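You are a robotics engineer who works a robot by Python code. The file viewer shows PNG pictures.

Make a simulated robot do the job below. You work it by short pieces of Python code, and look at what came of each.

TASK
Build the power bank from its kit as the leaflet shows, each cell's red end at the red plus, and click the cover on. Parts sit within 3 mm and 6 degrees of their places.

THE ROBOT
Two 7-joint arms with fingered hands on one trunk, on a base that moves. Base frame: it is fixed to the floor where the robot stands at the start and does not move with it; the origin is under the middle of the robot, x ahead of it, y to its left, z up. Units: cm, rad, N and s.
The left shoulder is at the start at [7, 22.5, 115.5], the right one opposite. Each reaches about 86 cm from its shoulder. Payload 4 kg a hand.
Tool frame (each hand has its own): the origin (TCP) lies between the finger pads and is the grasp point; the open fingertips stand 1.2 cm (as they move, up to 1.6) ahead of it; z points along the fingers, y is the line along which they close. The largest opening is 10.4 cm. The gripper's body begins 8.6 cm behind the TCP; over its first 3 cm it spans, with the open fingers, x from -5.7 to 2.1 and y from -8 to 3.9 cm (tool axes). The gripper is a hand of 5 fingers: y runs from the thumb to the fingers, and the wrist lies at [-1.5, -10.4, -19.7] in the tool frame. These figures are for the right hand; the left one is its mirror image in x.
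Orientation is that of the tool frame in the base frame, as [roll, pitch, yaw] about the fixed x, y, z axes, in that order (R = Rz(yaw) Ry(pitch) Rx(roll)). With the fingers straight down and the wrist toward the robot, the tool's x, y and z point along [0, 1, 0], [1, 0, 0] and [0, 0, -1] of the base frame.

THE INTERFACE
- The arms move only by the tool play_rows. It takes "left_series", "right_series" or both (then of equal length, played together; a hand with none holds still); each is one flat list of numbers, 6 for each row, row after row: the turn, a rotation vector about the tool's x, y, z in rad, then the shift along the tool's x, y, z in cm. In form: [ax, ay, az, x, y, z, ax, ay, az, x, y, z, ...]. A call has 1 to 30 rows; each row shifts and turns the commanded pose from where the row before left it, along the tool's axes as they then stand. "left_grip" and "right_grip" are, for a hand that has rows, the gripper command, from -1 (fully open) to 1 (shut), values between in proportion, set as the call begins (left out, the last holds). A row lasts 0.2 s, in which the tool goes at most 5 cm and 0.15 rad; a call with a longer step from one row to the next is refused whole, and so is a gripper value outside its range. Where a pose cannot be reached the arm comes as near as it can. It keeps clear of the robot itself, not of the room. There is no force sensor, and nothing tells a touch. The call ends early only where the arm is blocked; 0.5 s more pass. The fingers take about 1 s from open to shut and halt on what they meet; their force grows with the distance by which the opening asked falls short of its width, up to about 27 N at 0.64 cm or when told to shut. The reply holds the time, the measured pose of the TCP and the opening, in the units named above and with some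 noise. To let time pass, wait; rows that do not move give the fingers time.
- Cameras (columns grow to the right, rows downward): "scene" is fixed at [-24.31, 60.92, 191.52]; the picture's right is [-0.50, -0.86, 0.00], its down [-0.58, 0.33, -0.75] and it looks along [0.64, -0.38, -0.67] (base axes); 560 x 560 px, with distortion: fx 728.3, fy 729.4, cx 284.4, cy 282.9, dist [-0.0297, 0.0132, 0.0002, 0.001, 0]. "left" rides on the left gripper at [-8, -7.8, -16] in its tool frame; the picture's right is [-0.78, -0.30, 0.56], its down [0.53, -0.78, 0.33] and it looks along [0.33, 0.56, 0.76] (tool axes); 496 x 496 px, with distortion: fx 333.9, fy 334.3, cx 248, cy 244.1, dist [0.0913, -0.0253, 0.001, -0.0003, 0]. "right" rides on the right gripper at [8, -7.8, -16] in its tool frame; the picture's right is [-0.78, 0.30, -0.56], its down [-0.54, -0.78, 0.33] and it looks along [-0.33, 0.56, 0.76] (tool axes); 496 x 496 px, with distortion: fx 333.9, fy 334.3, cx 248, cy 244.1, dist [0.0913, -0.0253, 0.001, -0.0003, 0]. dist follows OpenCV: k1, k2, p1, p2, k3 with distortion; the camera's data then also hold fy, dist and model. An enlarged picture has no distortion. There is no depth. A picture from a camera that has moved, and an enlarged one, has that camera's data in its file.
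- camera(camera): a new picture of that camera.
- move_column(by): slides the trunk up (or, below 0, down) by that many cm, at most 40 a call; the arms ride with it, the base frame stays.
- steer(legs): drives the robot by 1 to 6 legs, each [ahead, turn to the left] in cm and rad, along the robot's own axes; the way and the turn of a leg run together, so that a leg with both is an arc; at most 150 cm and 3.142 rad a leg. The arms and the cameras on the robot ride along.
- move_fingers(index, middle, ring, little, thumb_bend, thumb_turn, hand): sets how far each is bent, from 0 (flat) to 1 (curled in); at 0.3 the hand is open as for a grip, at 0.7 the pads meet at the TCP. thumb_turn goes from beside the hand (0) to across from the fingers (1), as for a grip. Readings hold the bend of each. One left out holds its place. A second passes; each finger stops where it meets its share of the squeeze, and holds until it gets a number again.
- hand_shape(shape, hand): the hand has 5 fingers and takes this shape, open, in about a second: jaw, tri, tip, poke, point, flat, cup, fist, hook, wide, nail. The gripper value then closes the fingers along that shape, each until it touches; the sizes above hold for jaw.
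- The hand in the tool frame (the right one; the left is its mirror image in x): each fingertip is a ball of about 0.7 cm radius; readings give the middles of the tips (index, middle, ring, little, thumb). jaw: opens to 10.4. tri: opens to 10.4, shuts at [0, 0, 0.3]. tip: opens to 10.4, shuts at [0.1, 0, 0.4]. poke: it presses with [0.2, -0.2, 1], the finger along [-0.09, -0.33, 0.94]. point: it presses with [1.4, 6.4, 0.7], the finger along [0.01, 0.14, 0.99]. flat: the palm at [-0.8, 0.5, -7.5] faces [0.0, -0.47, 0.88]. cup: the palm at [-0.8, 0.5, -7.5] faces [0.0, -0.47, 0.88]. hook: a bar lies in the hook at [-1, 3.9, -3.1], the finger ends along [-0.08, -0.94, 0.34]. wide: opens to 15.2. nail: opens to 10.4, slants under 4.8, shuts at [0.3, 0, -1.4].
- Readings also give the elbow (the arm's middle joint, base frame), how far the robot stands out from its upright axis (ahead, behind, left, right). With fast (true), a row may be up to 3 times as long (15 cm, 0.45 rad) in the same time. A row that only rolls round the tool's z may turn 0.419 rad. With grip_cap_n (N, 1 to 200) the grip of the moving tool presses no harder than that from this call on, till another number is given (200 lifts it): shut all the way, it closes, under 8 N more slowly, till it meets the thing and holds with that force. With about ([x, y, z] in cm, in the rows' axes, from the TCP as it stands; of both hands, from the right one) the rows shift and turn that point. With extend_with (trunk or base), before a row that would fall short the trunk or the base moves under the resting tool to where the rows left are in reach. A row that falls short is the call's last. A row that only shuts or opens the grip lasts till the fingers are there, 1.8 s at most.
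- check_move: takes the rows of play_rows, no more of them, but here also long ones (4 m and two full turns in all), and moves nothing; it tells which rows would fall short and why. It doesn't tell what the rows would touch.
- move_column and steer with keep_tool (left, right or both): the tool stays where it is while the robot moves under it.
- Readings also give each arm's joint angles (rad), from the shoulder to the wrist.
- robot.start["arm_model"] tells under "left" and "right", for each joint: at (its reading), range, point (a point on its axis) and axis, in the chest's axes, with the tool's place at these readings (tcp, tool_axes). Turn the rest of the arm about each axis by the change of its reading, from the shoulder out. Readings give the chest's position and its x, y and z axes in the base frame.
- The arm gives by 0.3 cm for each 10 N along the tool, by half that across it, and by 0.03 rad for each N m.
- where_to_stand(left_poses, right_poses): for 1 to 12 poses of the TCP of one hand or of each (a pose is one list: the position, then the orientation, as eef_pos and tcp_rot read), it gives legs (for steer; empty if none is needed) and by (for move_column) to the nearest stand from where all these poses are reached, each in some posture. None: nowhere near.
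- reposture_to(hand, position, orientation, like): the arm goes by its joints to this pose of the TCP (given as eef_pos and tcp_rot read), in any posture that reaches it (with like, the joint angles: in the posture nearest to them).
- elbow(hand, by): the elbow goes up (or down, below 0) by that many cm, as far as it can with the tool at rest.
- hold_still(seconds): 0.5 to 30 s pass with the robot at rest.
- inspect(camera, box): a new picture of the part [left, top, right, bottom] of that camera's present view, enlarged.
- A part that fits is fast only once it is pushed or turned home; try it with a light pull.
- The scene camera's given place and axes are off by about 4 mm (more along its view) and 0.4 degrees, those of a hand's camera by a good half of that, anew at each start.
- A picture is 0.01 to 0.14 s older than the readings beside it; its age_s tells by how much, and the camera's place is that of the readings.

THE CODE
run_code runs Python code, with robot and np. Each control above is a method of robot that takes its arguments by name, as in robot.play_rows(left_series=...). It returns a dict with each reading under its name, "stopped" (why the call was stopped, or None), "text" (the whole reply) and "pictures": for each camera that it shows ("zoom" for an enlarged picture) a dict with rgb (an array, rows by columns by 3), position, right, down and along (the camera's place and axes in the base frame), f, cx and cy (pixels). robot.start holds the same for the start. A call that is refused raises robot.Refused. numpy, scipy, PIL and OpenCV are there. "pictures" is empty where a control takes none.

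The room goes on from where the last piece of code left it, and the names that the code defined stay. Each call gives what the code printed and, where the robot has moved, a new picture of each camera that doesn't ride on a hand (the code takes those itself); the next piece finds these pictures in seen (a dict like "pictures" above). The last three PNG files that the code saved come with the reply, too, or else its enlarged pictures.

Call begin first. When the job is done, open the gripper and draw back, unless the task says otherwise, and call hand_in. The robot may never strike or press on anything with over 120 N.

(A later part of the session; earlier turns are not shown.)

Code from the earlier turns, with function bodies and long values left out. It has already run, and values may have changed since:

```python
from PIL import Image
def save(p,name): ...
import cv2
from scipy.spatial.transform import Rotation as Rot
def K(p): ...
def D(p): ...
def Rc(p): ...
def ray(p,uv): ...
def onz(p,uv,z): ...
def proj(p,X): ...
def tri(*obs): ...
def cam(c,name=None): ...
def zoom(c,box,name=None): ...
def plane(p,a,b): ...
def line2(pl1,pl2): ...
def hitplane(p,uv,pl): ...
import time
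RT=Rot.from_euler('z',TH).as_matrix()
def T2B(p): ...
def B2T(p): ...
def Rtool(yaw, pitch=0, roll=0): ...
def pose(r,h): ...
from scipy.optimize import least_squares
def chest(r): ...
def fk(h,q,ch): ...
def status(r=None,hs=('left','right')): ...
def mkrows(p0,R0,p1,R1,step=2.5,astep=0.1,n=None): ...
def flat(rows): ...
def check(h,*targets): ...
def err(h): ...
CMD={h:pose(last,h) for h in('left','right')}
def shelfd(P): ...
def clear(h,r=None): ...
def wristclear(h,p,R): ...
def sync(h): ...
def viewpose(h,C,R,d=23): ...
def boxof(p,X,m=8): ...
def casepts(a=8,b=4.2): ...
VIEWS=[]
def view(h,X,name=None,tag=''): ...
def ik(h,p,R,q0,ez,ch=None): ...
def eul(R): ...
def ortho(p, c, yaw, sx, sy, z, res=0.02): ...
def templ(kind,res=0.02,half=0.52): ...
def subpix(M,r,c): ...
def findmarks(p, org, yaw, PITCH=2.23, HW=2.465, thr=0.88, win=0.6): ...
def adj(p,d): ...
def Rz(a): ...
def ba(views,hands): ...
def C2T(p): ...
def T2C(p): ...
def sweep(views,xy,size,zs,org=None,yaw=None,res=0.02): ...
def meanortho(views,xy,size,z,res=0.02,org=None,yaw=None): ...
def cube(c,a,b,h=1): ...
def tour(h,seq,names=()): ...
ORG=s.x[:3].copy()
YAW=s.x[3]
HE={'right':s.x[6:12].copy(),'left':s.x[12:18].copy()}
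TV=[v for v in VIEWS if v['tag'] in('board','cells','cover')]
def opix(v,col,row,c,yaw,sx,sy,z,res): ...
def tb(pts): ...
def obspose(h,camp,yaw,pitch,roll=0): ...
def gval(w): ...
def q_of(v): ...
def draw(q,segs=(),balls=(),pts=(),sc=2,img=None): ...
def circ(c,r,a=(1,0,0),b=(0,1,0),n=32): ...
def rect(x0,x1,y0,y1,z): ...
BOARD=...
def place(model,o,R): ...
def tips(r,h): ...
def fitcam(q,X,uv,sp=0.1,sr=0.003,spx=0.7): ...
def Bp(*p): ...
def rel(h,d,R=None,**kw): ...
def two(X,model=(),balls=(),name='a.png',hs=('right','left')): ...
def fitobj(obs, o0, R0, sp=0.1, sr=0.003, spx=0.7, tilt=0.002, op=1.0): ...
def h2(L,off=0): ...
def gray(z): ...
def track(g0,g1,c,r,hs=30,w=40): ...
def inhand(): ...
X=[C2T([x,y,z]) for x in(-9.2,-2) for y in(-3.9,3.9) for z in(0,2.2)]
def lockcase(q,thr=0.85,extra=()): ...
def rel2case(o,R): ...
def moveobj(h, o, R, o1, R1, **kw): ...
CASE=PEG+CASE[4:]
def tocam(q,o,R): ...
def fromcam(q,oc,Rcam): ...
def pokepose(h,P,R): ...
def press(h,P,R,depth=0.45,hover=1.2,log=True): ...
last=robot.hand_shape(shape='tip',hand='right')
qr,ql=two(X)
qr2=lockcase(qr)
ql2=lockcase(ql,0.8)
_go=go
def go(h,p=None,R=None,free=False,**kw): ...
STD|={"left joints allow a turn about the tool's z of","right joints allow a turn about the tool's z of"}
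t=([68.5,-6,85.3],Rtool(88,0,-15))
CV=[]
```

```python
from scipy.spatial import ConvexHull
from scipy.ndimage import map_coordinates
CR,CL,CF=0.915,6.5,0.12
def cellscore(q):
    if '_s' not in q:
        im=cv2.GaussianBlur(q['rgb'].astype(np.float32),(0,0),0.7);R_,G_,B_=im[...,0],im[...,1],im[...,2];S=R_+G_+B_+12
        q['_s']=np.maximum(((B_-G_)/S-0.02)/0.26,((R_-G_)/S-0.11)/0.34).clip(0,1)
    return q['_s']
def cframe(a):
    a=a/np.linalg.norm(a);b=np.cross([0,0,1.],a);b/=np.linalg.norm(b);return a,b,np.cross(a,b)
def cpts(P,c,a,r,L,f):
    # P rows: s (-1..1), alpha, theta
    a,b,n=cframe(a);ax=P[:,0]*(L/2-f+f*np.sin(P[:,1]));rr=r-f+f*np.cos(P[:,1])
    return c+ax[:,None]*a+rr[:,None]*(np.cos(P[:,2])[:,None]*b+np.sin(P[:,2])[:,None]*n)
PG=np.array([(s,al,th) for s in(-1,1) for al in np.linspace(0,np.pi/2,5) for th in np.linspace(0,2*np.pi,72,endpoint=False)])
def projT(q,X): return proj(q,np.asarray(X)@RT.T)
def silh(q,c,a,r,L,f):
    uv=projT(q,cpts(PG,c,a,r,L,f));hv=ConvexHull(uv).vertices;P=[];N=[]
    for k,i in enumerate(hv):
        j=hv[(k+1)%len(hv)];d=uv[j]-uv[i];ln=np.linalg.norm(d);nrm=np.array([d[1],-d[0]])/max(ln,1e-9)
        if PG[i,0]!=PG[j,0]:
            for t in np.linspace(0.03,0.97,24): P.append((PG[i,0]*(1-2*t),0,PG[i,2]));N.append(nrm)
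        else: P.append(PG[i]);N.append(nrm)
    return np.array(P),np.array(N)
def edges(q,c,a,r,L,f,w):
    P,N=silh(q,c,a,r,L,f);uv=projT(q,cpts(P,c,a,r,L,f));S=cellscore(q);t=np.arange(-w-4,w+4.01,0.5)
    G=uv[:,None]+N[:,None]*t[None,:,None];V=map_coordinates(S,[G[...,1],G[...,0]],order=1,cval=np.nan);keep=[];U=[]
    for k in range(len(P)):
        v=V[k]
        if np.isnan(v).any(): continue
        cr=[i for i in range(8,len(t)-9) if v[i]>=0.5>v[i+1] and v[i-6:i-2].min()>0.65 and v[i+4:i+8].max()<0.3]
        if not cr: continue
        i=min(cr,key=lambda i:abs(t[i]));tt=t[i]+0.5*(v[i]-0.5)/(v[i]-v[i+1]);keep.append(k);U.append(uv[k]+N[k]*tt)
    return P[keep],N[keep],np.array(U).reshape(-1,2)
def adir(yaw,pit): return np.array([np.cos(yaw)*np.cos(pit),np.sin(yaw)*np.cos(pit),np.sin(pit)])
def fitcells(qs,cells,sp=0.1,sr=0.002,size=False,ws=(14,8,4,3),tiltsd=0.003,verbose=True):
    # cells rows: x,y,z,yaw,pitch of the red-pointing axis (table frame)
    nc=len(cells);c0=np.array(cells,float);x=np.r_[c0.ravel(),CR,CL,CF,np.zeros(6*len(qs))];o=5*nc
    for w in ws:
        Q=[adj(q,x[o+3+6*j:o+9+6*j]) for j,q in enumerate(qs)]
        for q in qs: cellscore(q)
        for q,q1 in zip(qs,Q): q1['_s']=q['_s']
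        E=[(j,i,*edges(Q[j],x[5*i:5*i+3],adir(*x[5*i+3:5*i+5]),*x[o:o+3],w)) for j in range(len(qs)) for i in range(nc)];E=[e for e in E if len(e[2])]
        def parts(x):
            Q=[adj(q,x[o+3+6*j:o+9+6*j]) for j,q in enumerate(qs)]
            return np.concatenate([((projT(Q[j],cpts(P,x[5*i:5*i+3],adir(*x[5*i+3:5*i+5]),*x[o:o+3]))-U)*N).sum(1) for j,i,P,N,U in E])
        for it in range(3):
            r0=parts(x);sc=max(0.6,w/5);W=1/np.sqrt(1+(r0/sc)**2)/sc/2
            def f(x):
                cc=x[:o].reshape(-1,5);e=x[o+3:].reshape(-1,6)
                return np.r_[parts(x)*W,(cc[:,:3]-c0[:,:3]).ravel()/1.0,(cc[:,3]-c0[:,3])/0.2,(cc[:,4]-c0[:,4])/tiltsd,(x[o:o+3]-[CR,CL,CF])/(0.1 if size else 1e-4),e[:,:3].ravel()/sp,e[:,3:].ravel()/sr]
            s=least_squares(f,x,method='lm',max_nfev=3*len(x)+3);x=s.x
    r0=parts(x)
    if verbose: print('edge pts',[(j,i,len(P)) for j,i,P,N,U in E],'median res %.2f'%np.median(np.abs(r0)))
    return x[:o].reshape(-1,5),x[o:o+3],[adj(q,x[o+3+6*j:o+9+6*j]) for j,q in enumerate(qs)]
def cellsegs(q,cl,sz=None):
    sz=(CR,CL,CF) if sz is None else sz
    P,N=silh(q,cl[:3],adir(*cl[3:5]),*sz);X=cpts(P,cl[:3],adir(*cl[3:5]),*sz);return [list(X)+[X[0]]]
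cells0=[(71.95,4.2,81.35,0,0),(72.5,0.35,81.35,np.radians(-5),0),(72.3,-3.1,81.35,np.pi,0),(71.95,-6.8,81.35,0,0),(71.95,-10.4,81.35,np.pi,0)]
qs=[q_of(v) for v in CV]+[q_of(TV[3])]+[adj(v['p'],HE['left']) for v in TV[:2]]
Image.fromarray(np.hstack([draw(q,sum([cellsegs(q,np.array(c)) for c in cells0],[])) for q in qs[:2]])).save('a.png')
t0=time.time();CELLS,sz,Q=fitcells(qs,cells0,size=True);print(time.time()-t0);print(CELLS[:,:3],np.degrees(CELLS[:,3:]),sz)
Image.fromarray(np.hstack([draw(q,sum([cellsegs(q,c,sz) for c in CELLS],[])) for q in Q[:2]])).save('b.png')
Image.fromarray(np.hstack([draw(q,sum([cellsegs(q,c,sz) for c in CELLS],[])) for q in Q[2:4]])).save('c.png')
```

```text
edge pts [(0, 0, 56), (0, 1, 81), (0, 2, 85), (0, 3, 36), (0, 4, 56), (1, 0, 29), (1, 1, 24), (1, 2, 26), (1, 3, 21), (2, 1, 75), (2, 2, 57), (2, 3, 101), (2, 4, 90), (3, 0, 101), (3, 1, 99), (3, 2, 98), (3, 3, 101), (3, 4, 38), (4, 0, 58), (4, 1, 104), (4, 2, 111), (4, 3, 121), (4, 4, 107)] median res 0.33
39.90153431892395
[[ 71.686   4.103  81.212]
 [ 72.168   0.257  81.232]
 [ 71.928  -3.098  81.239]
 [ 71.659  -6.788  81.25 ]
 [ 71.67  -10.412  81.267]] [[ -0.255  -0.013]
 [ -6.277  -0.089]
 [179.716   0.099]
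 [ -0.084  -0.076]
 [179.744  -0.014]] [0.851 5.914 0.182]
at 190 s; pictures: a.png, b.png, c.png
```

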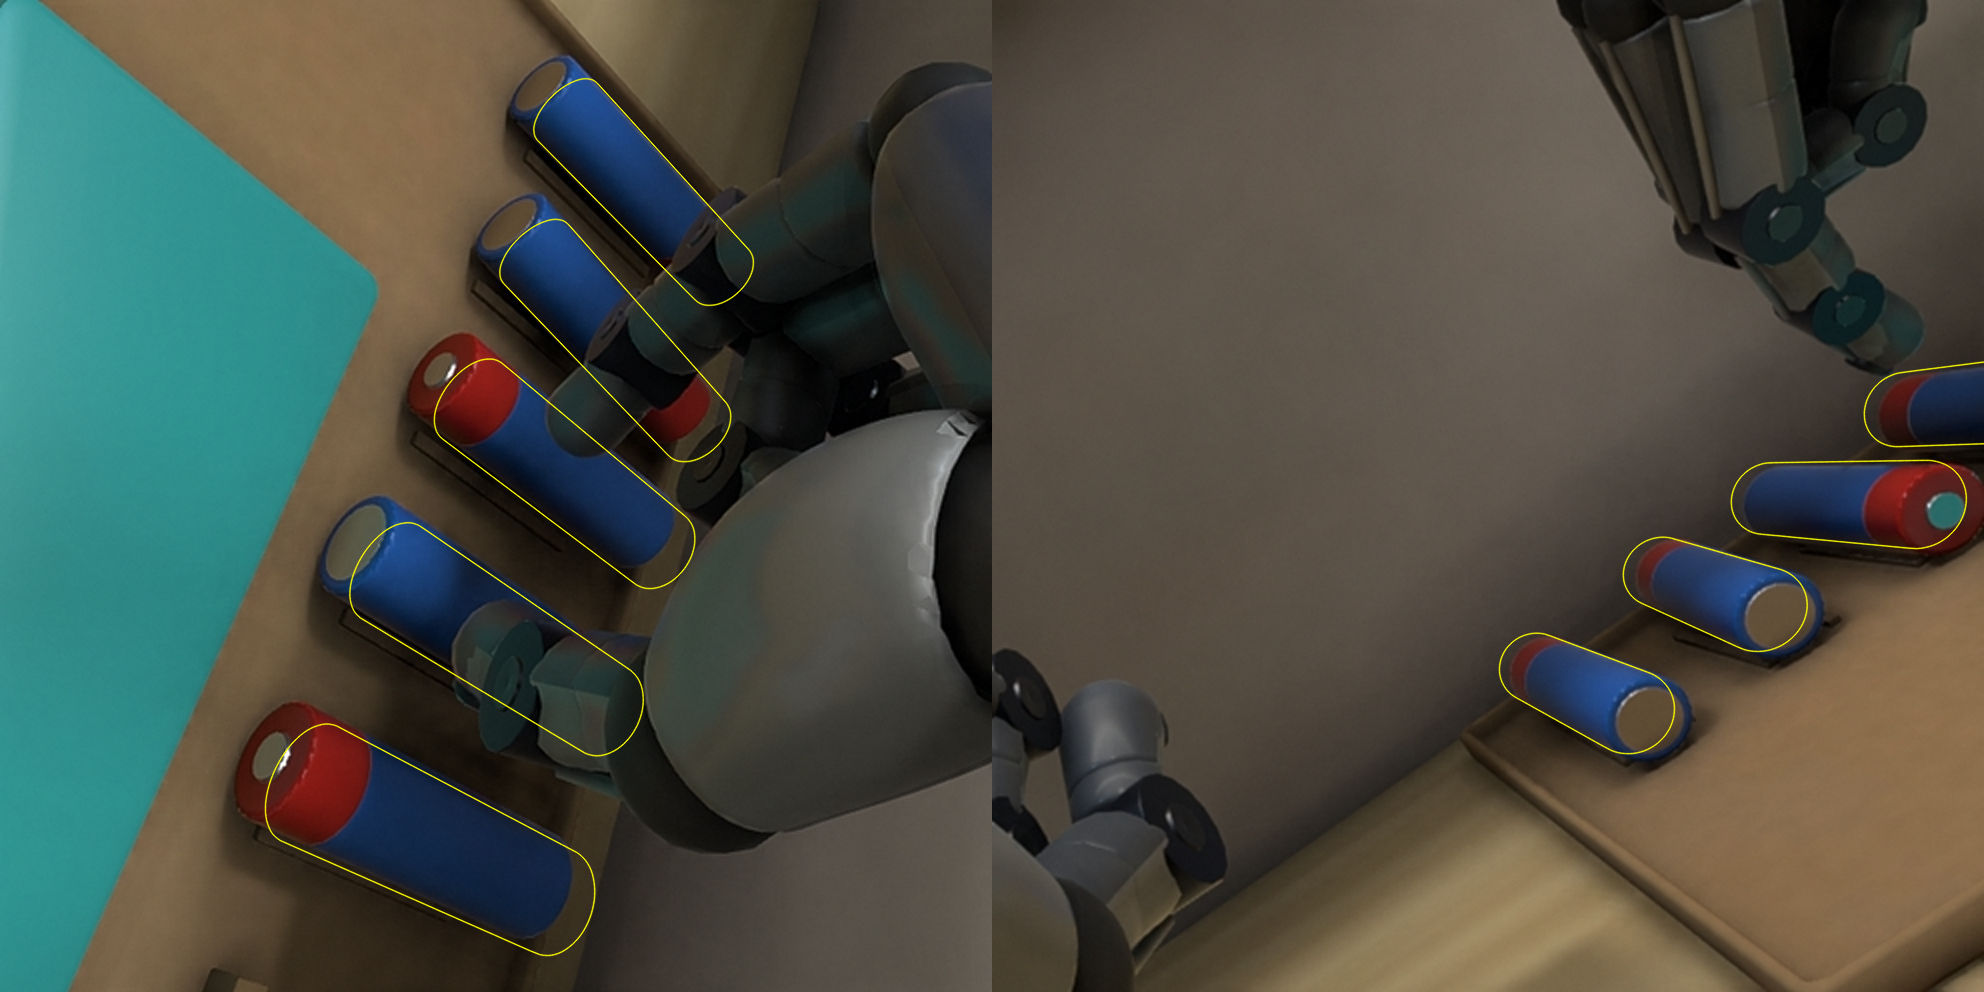

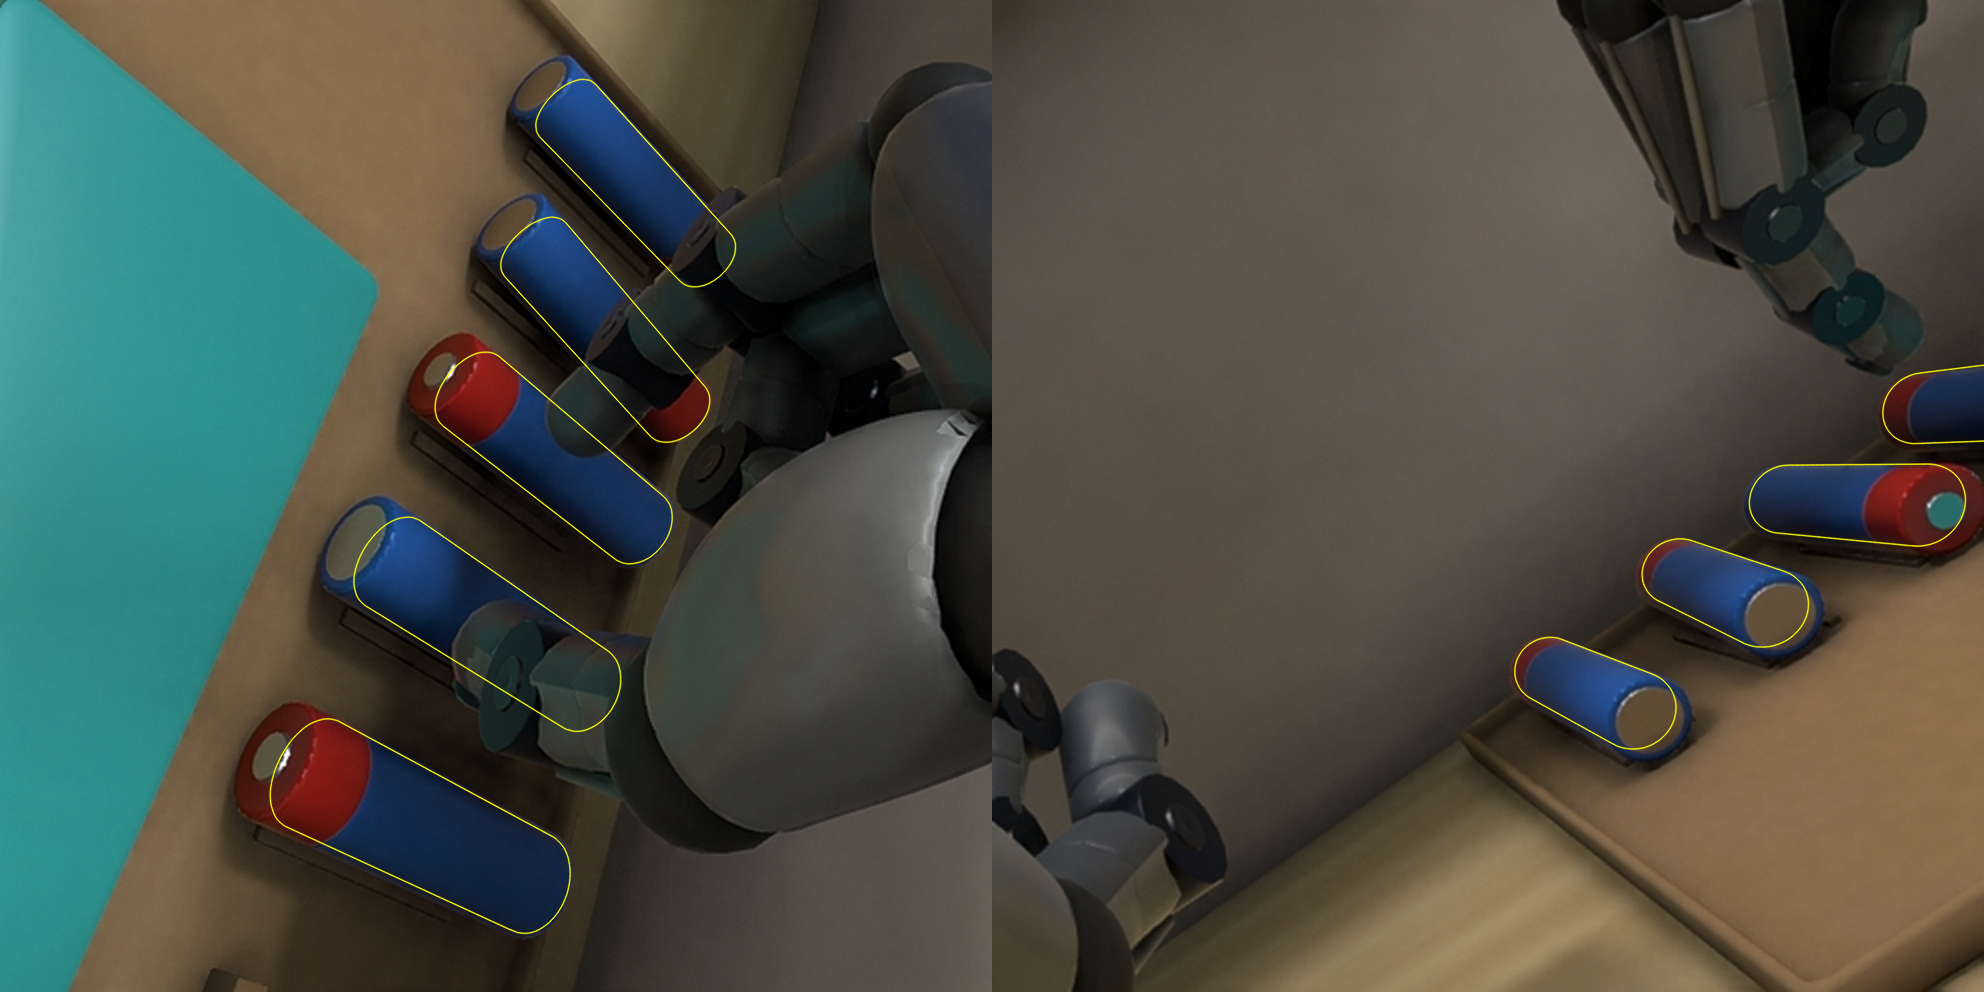

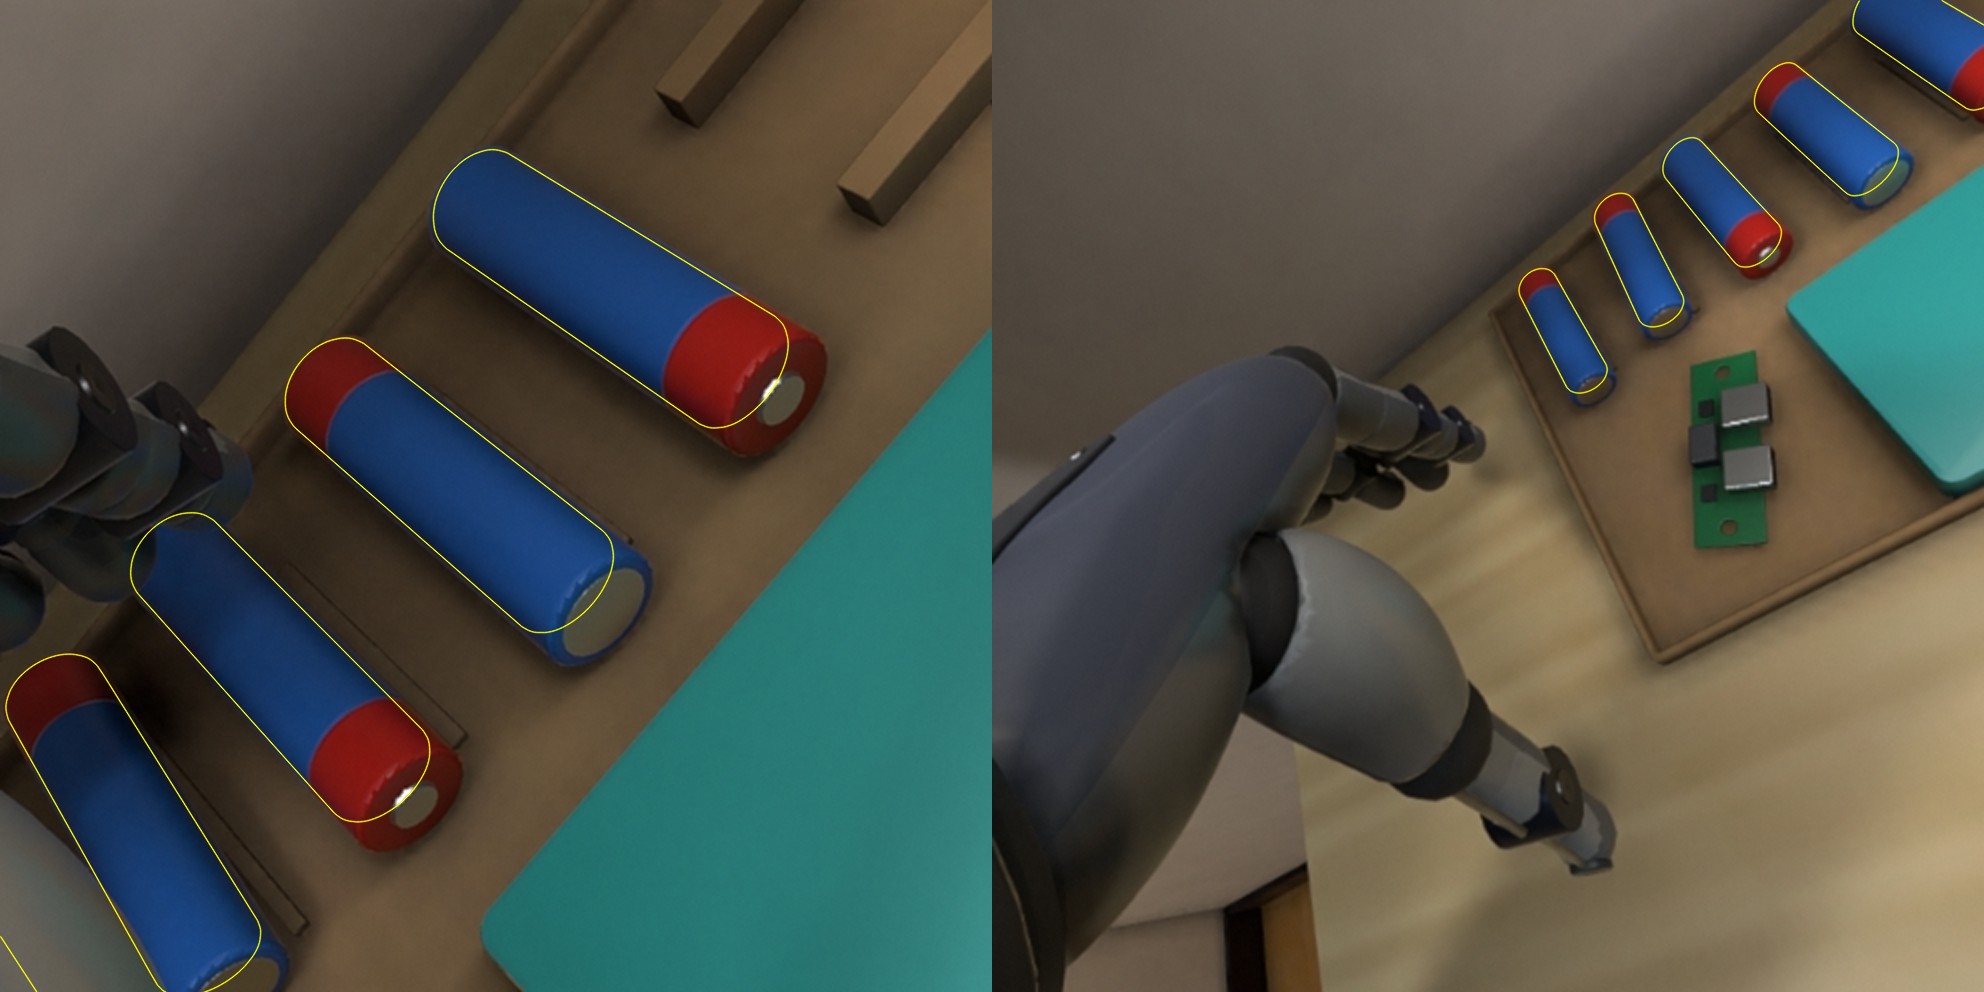

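```python
def edges(q,c,a,r,L,f,w):
    P,N=silh(q,c,a,r,L,f);uv=projT(q,cpts(P,c,a,r,L,f));S=cellscore(q);t=np.arange(-w-6,w+6.01,0.5)
    G=uv[:,None]+N[:,None]*t[None,:,None];V=map_coordinates(S,[G[...,1],G[...,0]],order=1,cval=np.nan);keep=[];U=[]
    C=np.stack([map_coordinates(q['rgb'][...,k].astype(np.float32),[G[...,1],G[...,0]],order=1) for k in range(3)],-1)
    for k in range(len(P)):
        v=V[k]
        if np.isnan(v).any(): continue
        cr=[i for i in range(12,len(t)-13) if v[i]>=0.4>v[i+1] and v[i-6:i-3].min()>0.55 and v[i+5:i+10].max()<0.25]
        if not cr: continue
        i=min(cr,key=lambda i:abs(t[i]));ci=C[k,i-6:i-3].mean(0);co=C[k,i+6:i+9].mean(0);d=ci-co
        if d@d<200: continue
        u=(C[k]-co)@d/(d@d);js=[j for j in range(i-4,i+6) if u[j]>=0.5>u[j+1]]
        if not js: continue
        j=min(js,key=lambda j:abs(j-i));tt=t[j]+0.5*(u[j]-0.5)/(u[j]-u[j+1]);keep.append(k);U.append(uv[k]+N[k]*tt)
    return P[keep],N[keep],np.array(U).reshape(-1,2)
c0=CELLS.copy();c0[:,0]-=0.32
CELLS,sz,Q=fitcells(qs[:3],c0,size=True,ws=(6,4,3));print(CELLS[:,:3],np.degrees(CELLS[:,3:]),sz)
Image.fromarray(np.hstack([draw(q,sum([cellsegs(q,c,sz) for c in CELLS],[])) for q in (Q[0],Q[2])])).save('b.png')
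print('table back edge',[B2T(onz(Q[0],uv,80.0)) for uv in h2([(819,10),(778,175),(612,830),(580,980)])])
print([B2T(onz(Q[1],uv,80.0)) for uv in h2([(200,915),(460,730)])])
```

```text
edge pts [(0, 0, 40), (0, 1, 65), (0, 2, 120), (0, 3, 33), (0, 4, 128), (1, 0, 53), (1, 1, 40), (1, 2, 66), (1, 3, 29), (2, 1, 61), (2, 2, 92), (2, 3, 94), (2, 4, 128)] median res 0.22
[[ 71.074   4.126  81.357]
 [ 71.657   0.306  81.371]
 [ 71.511  -3.066  81.343]
 [ 71.172  -6.729  81.334]
 [ 71.281 -10.337  81.32 ]] [[  0.21    0.004]
 [ -6.163  -0.153]
 [180.285  -0.   ]
 [  0.006  -0.104]
 [180.053  -0.031]] [0.889 6.449 0.073]
table back edge [array([77.861, 17.152, 80.   ]), array([77.865, 10.054, 80.   ]), array([77.771, -8.479, 80.   ]), array([ 77.935, -11.324,  80.   ])]
[array([78.517, 16.058, 80.   ]), array([78.741,  6.476, 80.   ])]
at 190 s; pictures: b.png
```

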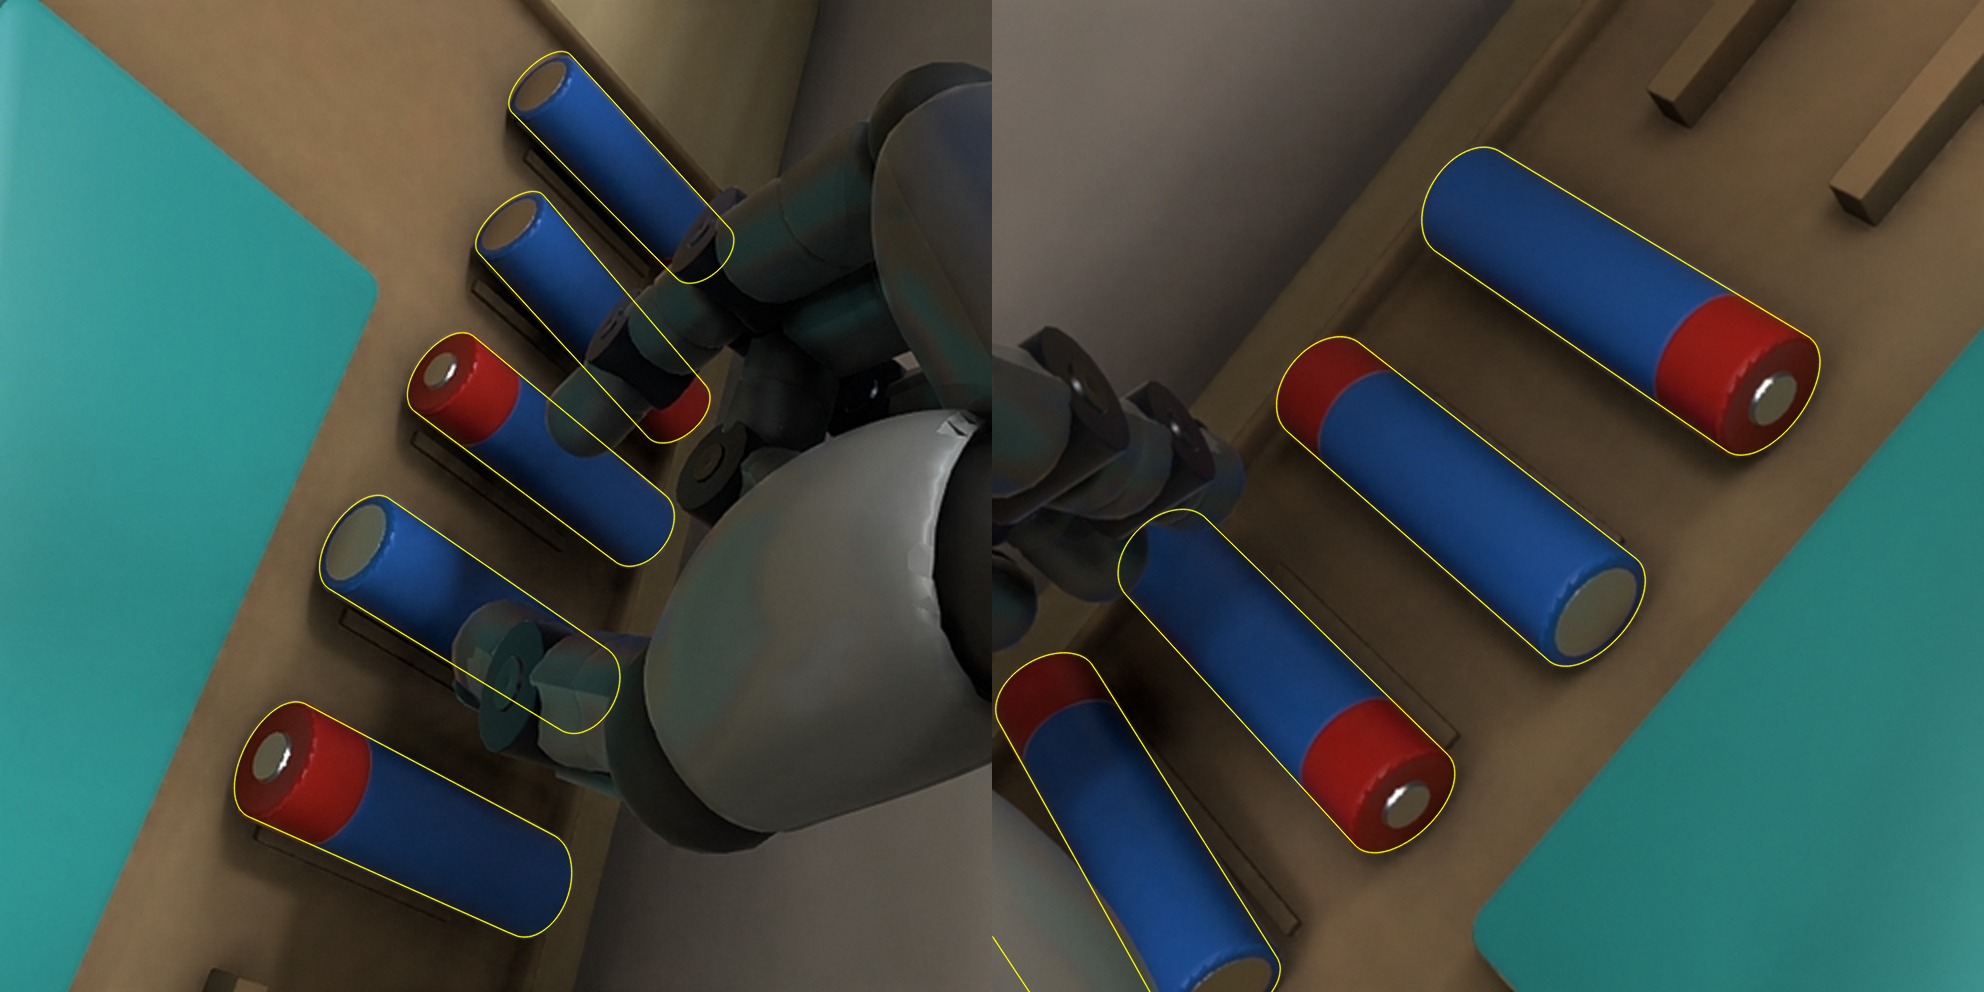

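```python
CR,CL,CF=0.895,6.45,0.09
# mount of each camera in its tool frame, from all readings so far
MOUNT={}
for h in('right','left'):
    ps=[];Rs=[]
    for v in VIEWS:
        if v['h']==h:
            p,R=pose(v['r'],h);q=q_of(v);ps.append(R.T@(q['position']-p));Rs.append(R.T@Rc(q))
    MOUNT[h]=(np.median(ps,0),Rot.from_matrix(Rs).mean().as_matrix());print(h,MOUNT[h][0],np.std(ps,0))
def toolfromcam(q,h):
    R=Rc(q)@MOUNT[h][1].T;return B2T(q['position']-R@MOUNT[h][0]),RT.T@R
def tipsq(q,h):
    p,R=toolfromcam(q,h);return [p+R@np.array(last[h+'_fingertips'][i]) for i in(0,4)]
def graspose(h,cl,pitch,lean=10,dy=0.0,dz=0.0):
    s=1 if h=='right' else -1
    a=np.degrees(cl[3]);yaw=a+90 if h=='right' else a-270
    yaw=(yaw+180)%360-180
    R0=Rtool(yaw);R=Rtool(yaw,pitch,-s*lean)
    return cl[:3]+RT.T@R0@[0,dy,0]+[0,0,dz]-RT.T@R@[0,0,0.35],R
cl=CELLS[0].copy()
G,RG=graspose('right',cl,5,dy=0.15);print(G,check('right',(G+[0,0,2.2],RG),(G,RG)))
go('right',G+[-1,-1,3],RG,free=True);go('right',G+[0,0,2.2],RG,free=True);status(hs=['right']);print(err('right'),last['right_fingertips'])
def lookcell(h,cl,o,name='a.png',hh=3.2,**kw):
    X=cube(cl[:3]-[0,0,0.9],3.6,3.0,hh+0.9);qs=[]
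    for k in(h,o): view(k,X,None,'x');qs.append(q_of(VIEWS[-1]))
    c,sz,Q=fitcells(qs,[cl],ws=(12,6,3),**kw);c=c[0];tp=tipsq(Q[0],h);a,b,n=cframe(adir(*c[3:]))
    print('cell',c[:3],np.degrees(c[3:]),'tips (axial,side,up)',[np.array([a@(t-c[:3]),b@(t-c[:3]),n@(t-c[:3])]) for t in tp])
    Image.fromarray(np.hstack([draw(q,cellsegs(q,c),list(zip(tp,(0.68,0.75)))) for q in Q])).save(name);return c,tp,Q
cl,tp,Q=lookcell('right',cl,'left')
```

```text
right [  8.291  -7.573 -15.929] [0.114 0.104 0.093]
left [ -7.911  -7.925 -15.748] [0.075 0.084 0.08 ]
[71.013  4.306 81.7  ] every row is in reach
right fingertips at the last pose, as now bent (base frame): [[63.3, 33.2, 81.2], [64.0, 31.4, 86.6], [65.4, 31.8, 87.7], [66.4, 32.2, 88.6], [64.9, 29.4, 81.7]]
right tcp [71.101  4.414 83.85 ] yaw 90.2 z [0.174, -0.087, -0.981] w 2.41 wrist [ 69.136  -4.428 104.377] elbow [ 48.3   -26.302  97.16 ] q [1.183, 0.03, -0.995, 1.1, 1.201, -1.319, -0.777]
base [11.09, -0.15, 0.392] chest [ 10.385  -4.377 108.63 ] stopped None t 192.6
(array([ 0.088,  0.108, -0.05 ]), array([-0.112, -0.01 ,  0.002])) [[0.04, 2.03, 0.38], [-0.93, -0.39, -4.65], [-2.57, -0.68, -5.49], [-3.69, -0.75, -6.23], [-0.01, -2.23, 0.31]]
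edge pts [(0, 0, 65), (1, 0, 80)] median res 0.25
cell [71.09   4.162 81.248] [0.109 0.042] tips (axial,side,up) [array([-0.046,  2.097,  2.016]), array([ 0.001, -2.138,  2.477])]
at 193 s; pictures: scene, a.png
```

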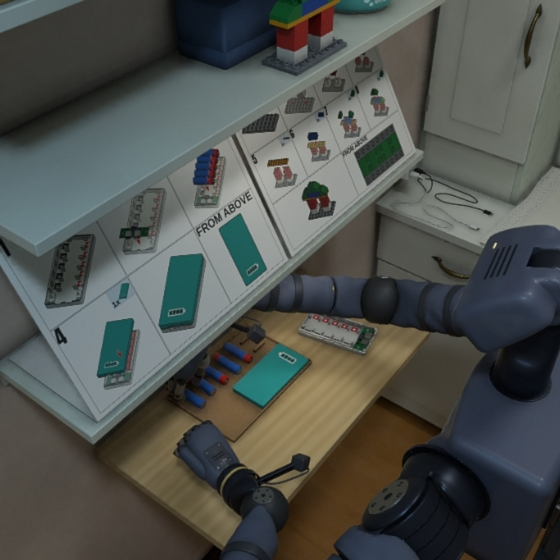

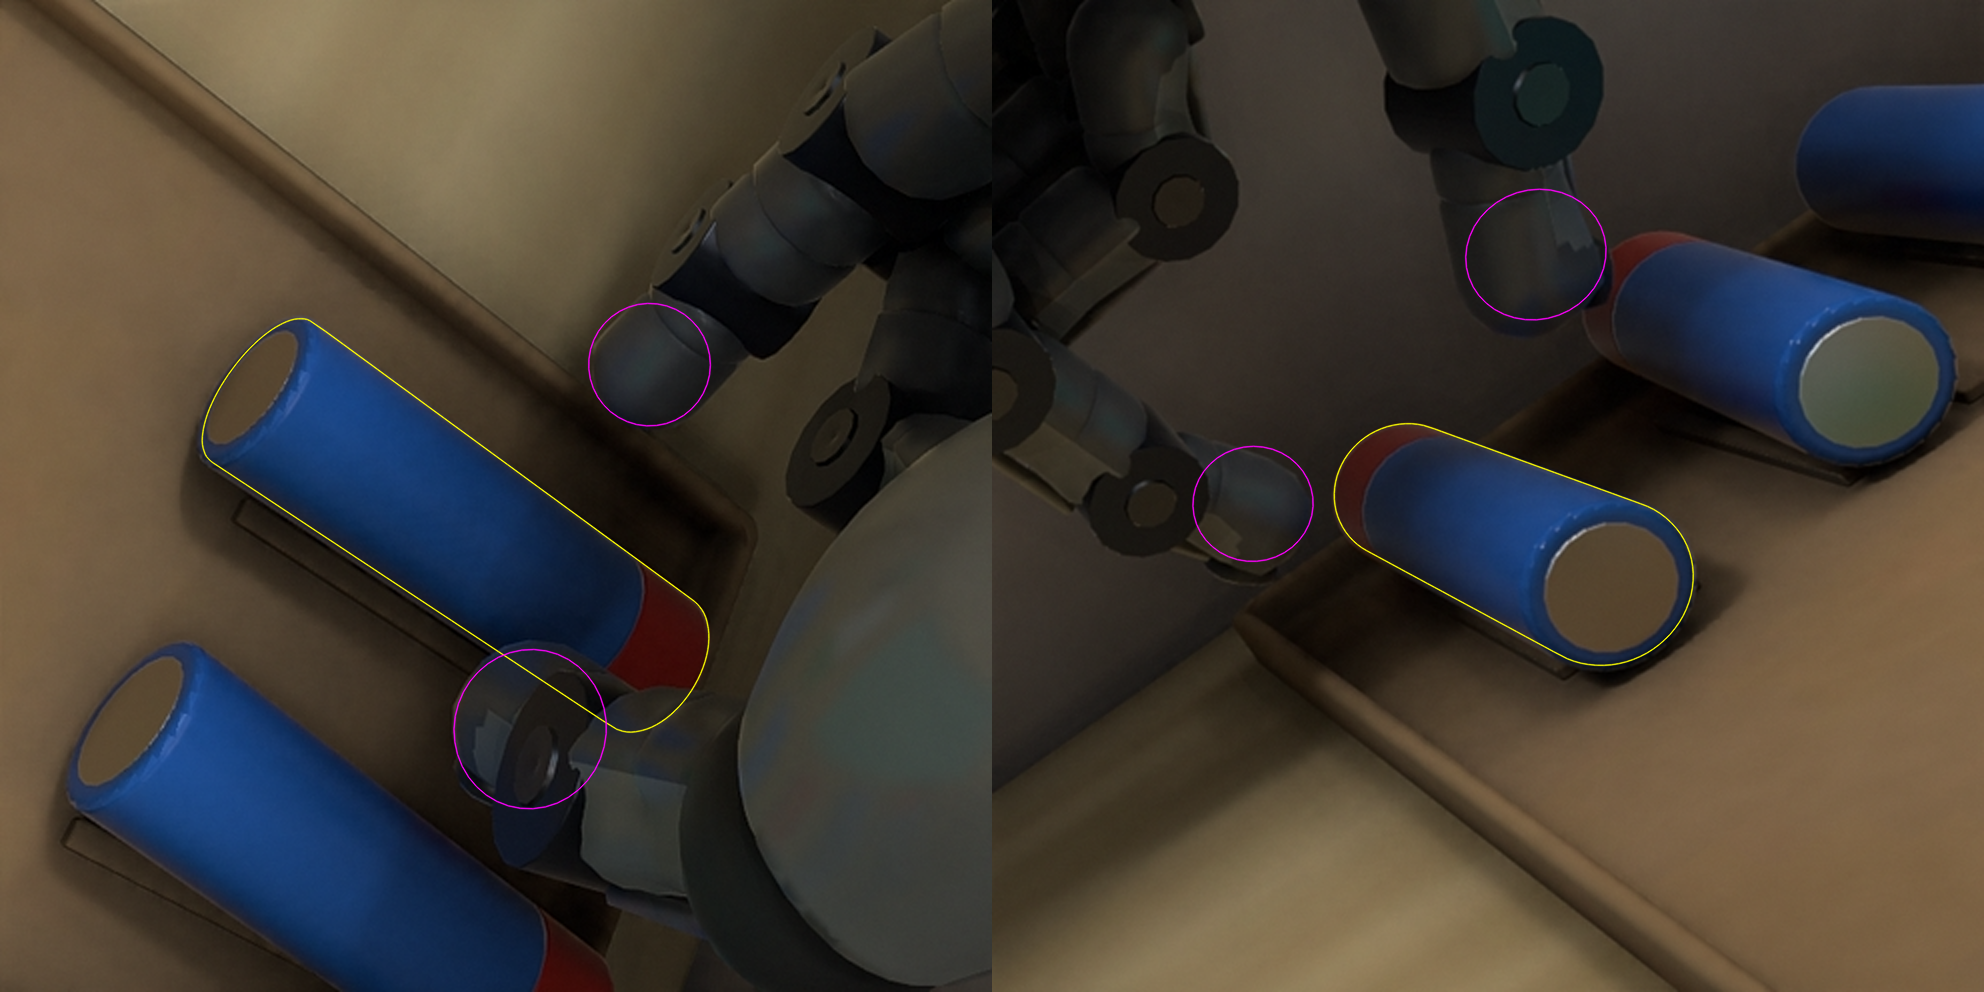

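```python
G,RG=graspose('right',cl,3.5)
rel('right',[0.03,0.17,-1.0],RG,step=0.6);rel('right',[0,0,-1.15],step=0.4);print(err('right'))
cl,tp,Q=lookcell('right',cl,'left',hh=1.5)
```

```text
large error right [0.097 0.03  0.52 ] [ 0.422 -0.212  0.174]
(array([0.097, 0.03 , 0.52 ]), array([ 0.422, -0.212,  0.174]))
edge pts [(0, 0, 45), (1, 0, 68)] median res 0.45
cell [70.91   4.201 81.357] [-0.245 -0.082] tips (axial,side,up) [array([0.413, 2.021, 0.652]), array([ 0.441, -2.041,  0.918])]
at 194 s; pictures: scene, a.png
```

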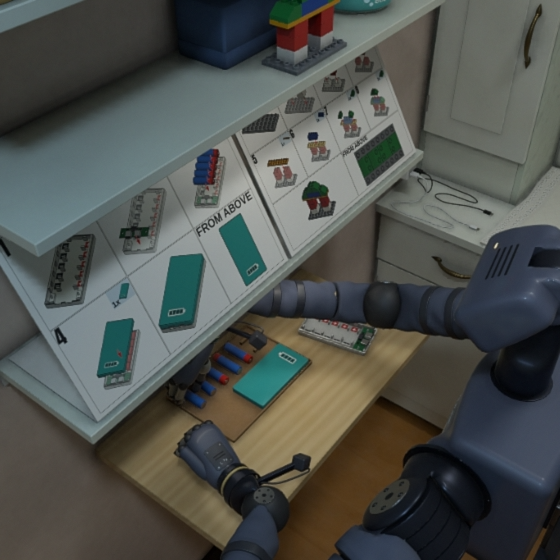

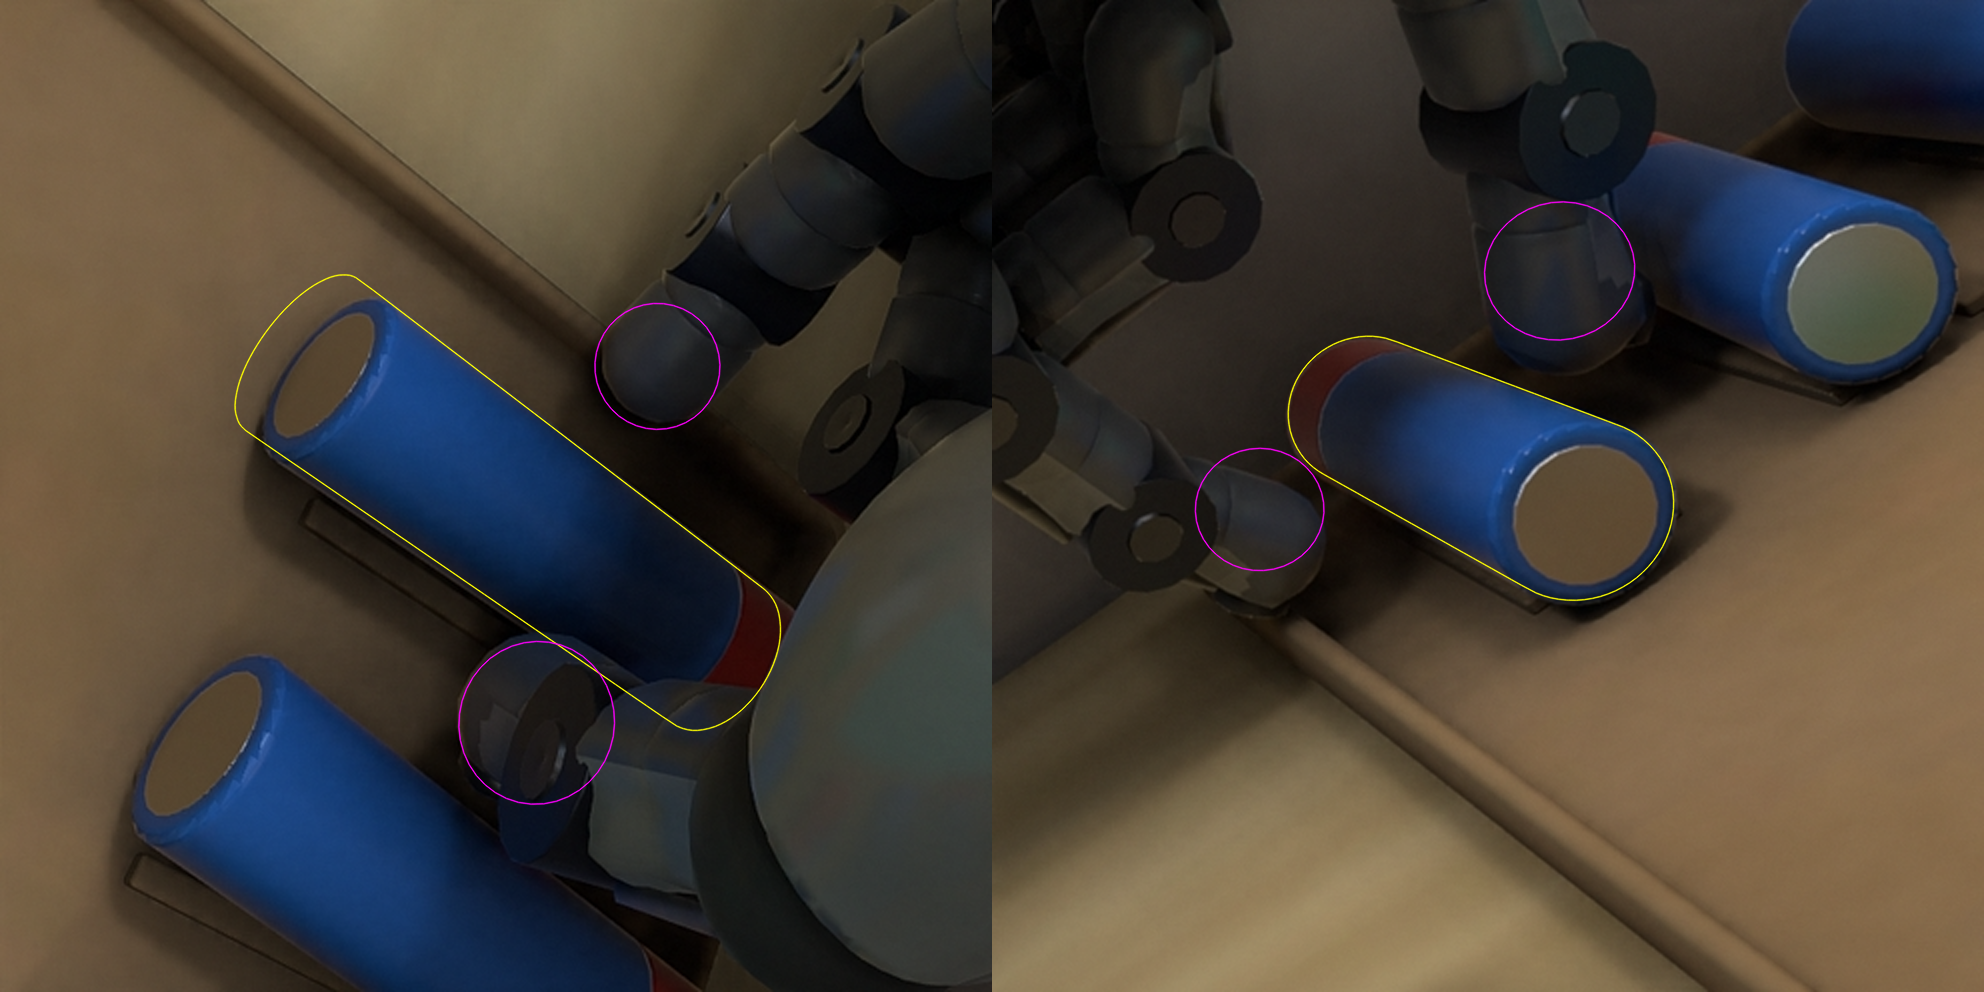

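```python
from scipy.ndimage import binary_fill_holes,binary_closing,binary_erosion,label
CAP=1.15
def cellscore(q):
    if '_s2' not in q:
        im=cv2.GaussianBlur(q['rgb'].astype(np.float32),(0,0),0.7);R_,G_,B_=im[...,0],im[...,1],im[...,2];S=R_+G_+B_+12
        s=np.maximum(((B_-G_)/S-0.02)/0.26,((R_-G_)/S-0.11)/0.34).clip(0,1)
        m=cv2.morphologyEx((s>0.25).astype(np.uint8),cv2.MORPH_CLOSE,np.ones((5,5),np.uint8))>0
        s=np.maximum(s,binary_erosion(binary_fill_holes(m),iterations=2).astype(np.float32))
        q['_s2']=s;q['_rb']=(R_-B_)/S
    return q['_s2']
def cpts(P,c,a,r,L,f):
    a,b,n=cframe(a);ax=P[:,0]*(L/2-f+f*np.sin(P[:,1]));rr=r-f+f*np.cos(P[:,1])
    band=P[:,0]>1.5;ax=np.where(band,L/2-CAP,ax)
    return c+ax[:,None]*a+rr[:,None]*(np.cos(P[:,2])[:,None]*b+np.sin(P[:,2])[:,None]*n)
def bandedges(q,c,a,r,L,f,w):
    th=np.linspace(0,2*np.pi,72,endpoint=False);P=np.c_[np.full(72,2.),np.zeros(72),th];X=cpts(P,c,a,r,L,f)
    nr=(X-(c+a*(L/2-CAP)))/r;d=B2T(q['position'])-X;d/=np.linalg.norm(d,axis=1)[:,None];ok=(nr*d).sum(1)>0.3;P=P[ok];X=X[ok]
    if not len(P): return P,np.zeros((0,2)),np.zeros((0,2))
    uv=projT(q,X);T=projT(q,cpts(P+[0,0,0.01],c,a,r,L,f))-uv;N=np.c_[T[:,1],-T[:,0]];N/=np.linalg.norm(N,axis=1)[:,None];N*=np.sign(((projT(q,X+0.05*a)-uv)*N).sum(1))[:,None]
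    t=np.arange(-w-6,w+6.01,0.5);G=uv[:,None]+N[:,None]*t[None,:,None];V=map_coordinates(q['_rb'],[G[...,1],G[...,0]],order=1,cval=np.nan);keep=[];U=[]
    for k,v in enumerate(V):
        if np.isnan(v).any(): continue
        cr=[i for i in range(8,len(t)-9) if v[i]<=0<v[i+1] and v[i-6]<-0.25 and v[i+7]>0.3]
        if cr: i=min(cr,key=lambda i:abs(t[i]));keep.append(k);U.append(uv[k]+N[k]*(t[i]+0.5*(-v[i])/(v[i+1]-v[i])))
    return P[keep],N[keep],np.array(U).reshape(-1,2)
_edges=edges
def edges(q,c,a,r,L,f,w):
    cellscore(q);A=_edges(q,c,a,r,L,f,w)
    if not USEBAND: return A
    B=bandedges(q,c,a,r,L,f,w);return tuple(np.concatenate([x.reshape(-1,k),y.reshape(-1,k)]) for x,y,k in zip(A,B,(3,2,2)))
import inspect as _i
_fit=fitcells
def fitcells(qs,cells,**kw):
    for q in qs: cellscore(q);q['_s']=q['_s2']
    return _fit(qs,cells,**kw)
# calibrate the cap length on earlier views
USEBAND=False
qs3=[q_of(v) for v in CV]+[q_of(TV[3])]
C3,sz,Q3=fitcells(qs3,CELLS[[2,3,4]],size=True,ws=(4,3));print(sz)
for q in Q3:
    for c in C3:
        a=adir(*c[3:]);P,N,U=bandedges(q,c[:3],a,*sz,10)
        if len(P)>8:
            X=cpts(P,c[:3],a,*sz);g=((projT(q,X+0.1*a)-projT(q,X))*N).sum(1)/0.1;print(round(CAP-np.median(((U-projT(q,X))*N).sum(1)/g),3),end=' ')
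rel('right',[0,0,0.9],step=0.5);last=robot.play_rows(right_series=[0]*6,right_grip=gval(1.95));print(last['right_width'],last['right_fingertips'],err('right'))
```

```text
edge pts [(0, 0, 122), (0, 1, 37), (0, 2, 130), (1, 0, 71), (1, 1, 43), (2, 0, 93), (2, 1, 97), (2, 2, 130)] median res 0.22
[0.892 6.453 0.078]
1.25 1.252 1.301 1.212 1.238 1.227 1.246 1.81 [[-0.02, 1.75, 0.48], [-0.79, -0.44, -4.85], [-2.51, -0.65, -5.63], [-3.58, -0.84, -6.15], [0.02, -1.79, 0.31]] (array([ 0.209, -0.039,  0.   ]), array([-0.089,  0.01 ,  0.198]))
at 196 s; pictures: scene
```

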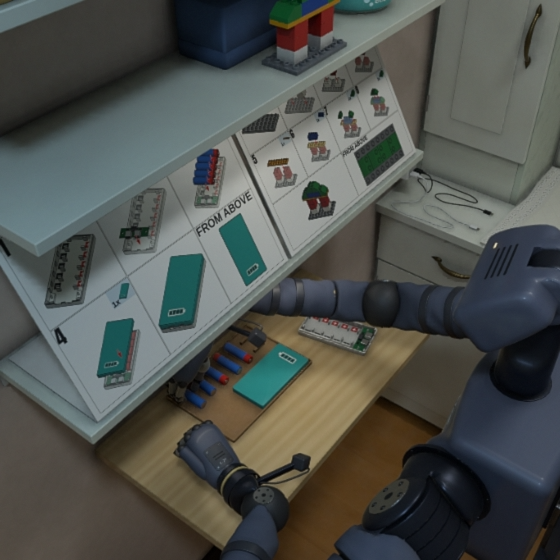

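```python
CAP=1.245;USEBAND=True
G,RG=graspose('right',CELLS[0],-2.5)
rel('right',[-0.1,0,0],RG);print(err('right'))
cl,tp,Q=lookcell('right',np.r_[71.09,4.16,81.28,0,0],'left',hh=1.8)
```

```text
(array([ 0.264, -0.172, -0.04 ]), array([-0.21 , -0.15 ,  0.045]))
edge pts [(0, 0, 56), (1, 0, 84)] median res 0.26
cell [71.12   4.25  81.326] [0.051 0.042] tips (axial,side,up) [array([0.107, 1.858, 0.977]), array([ 0.052, -1.686,  0.992])]
at 197 s; pictures: scene, a.png
```

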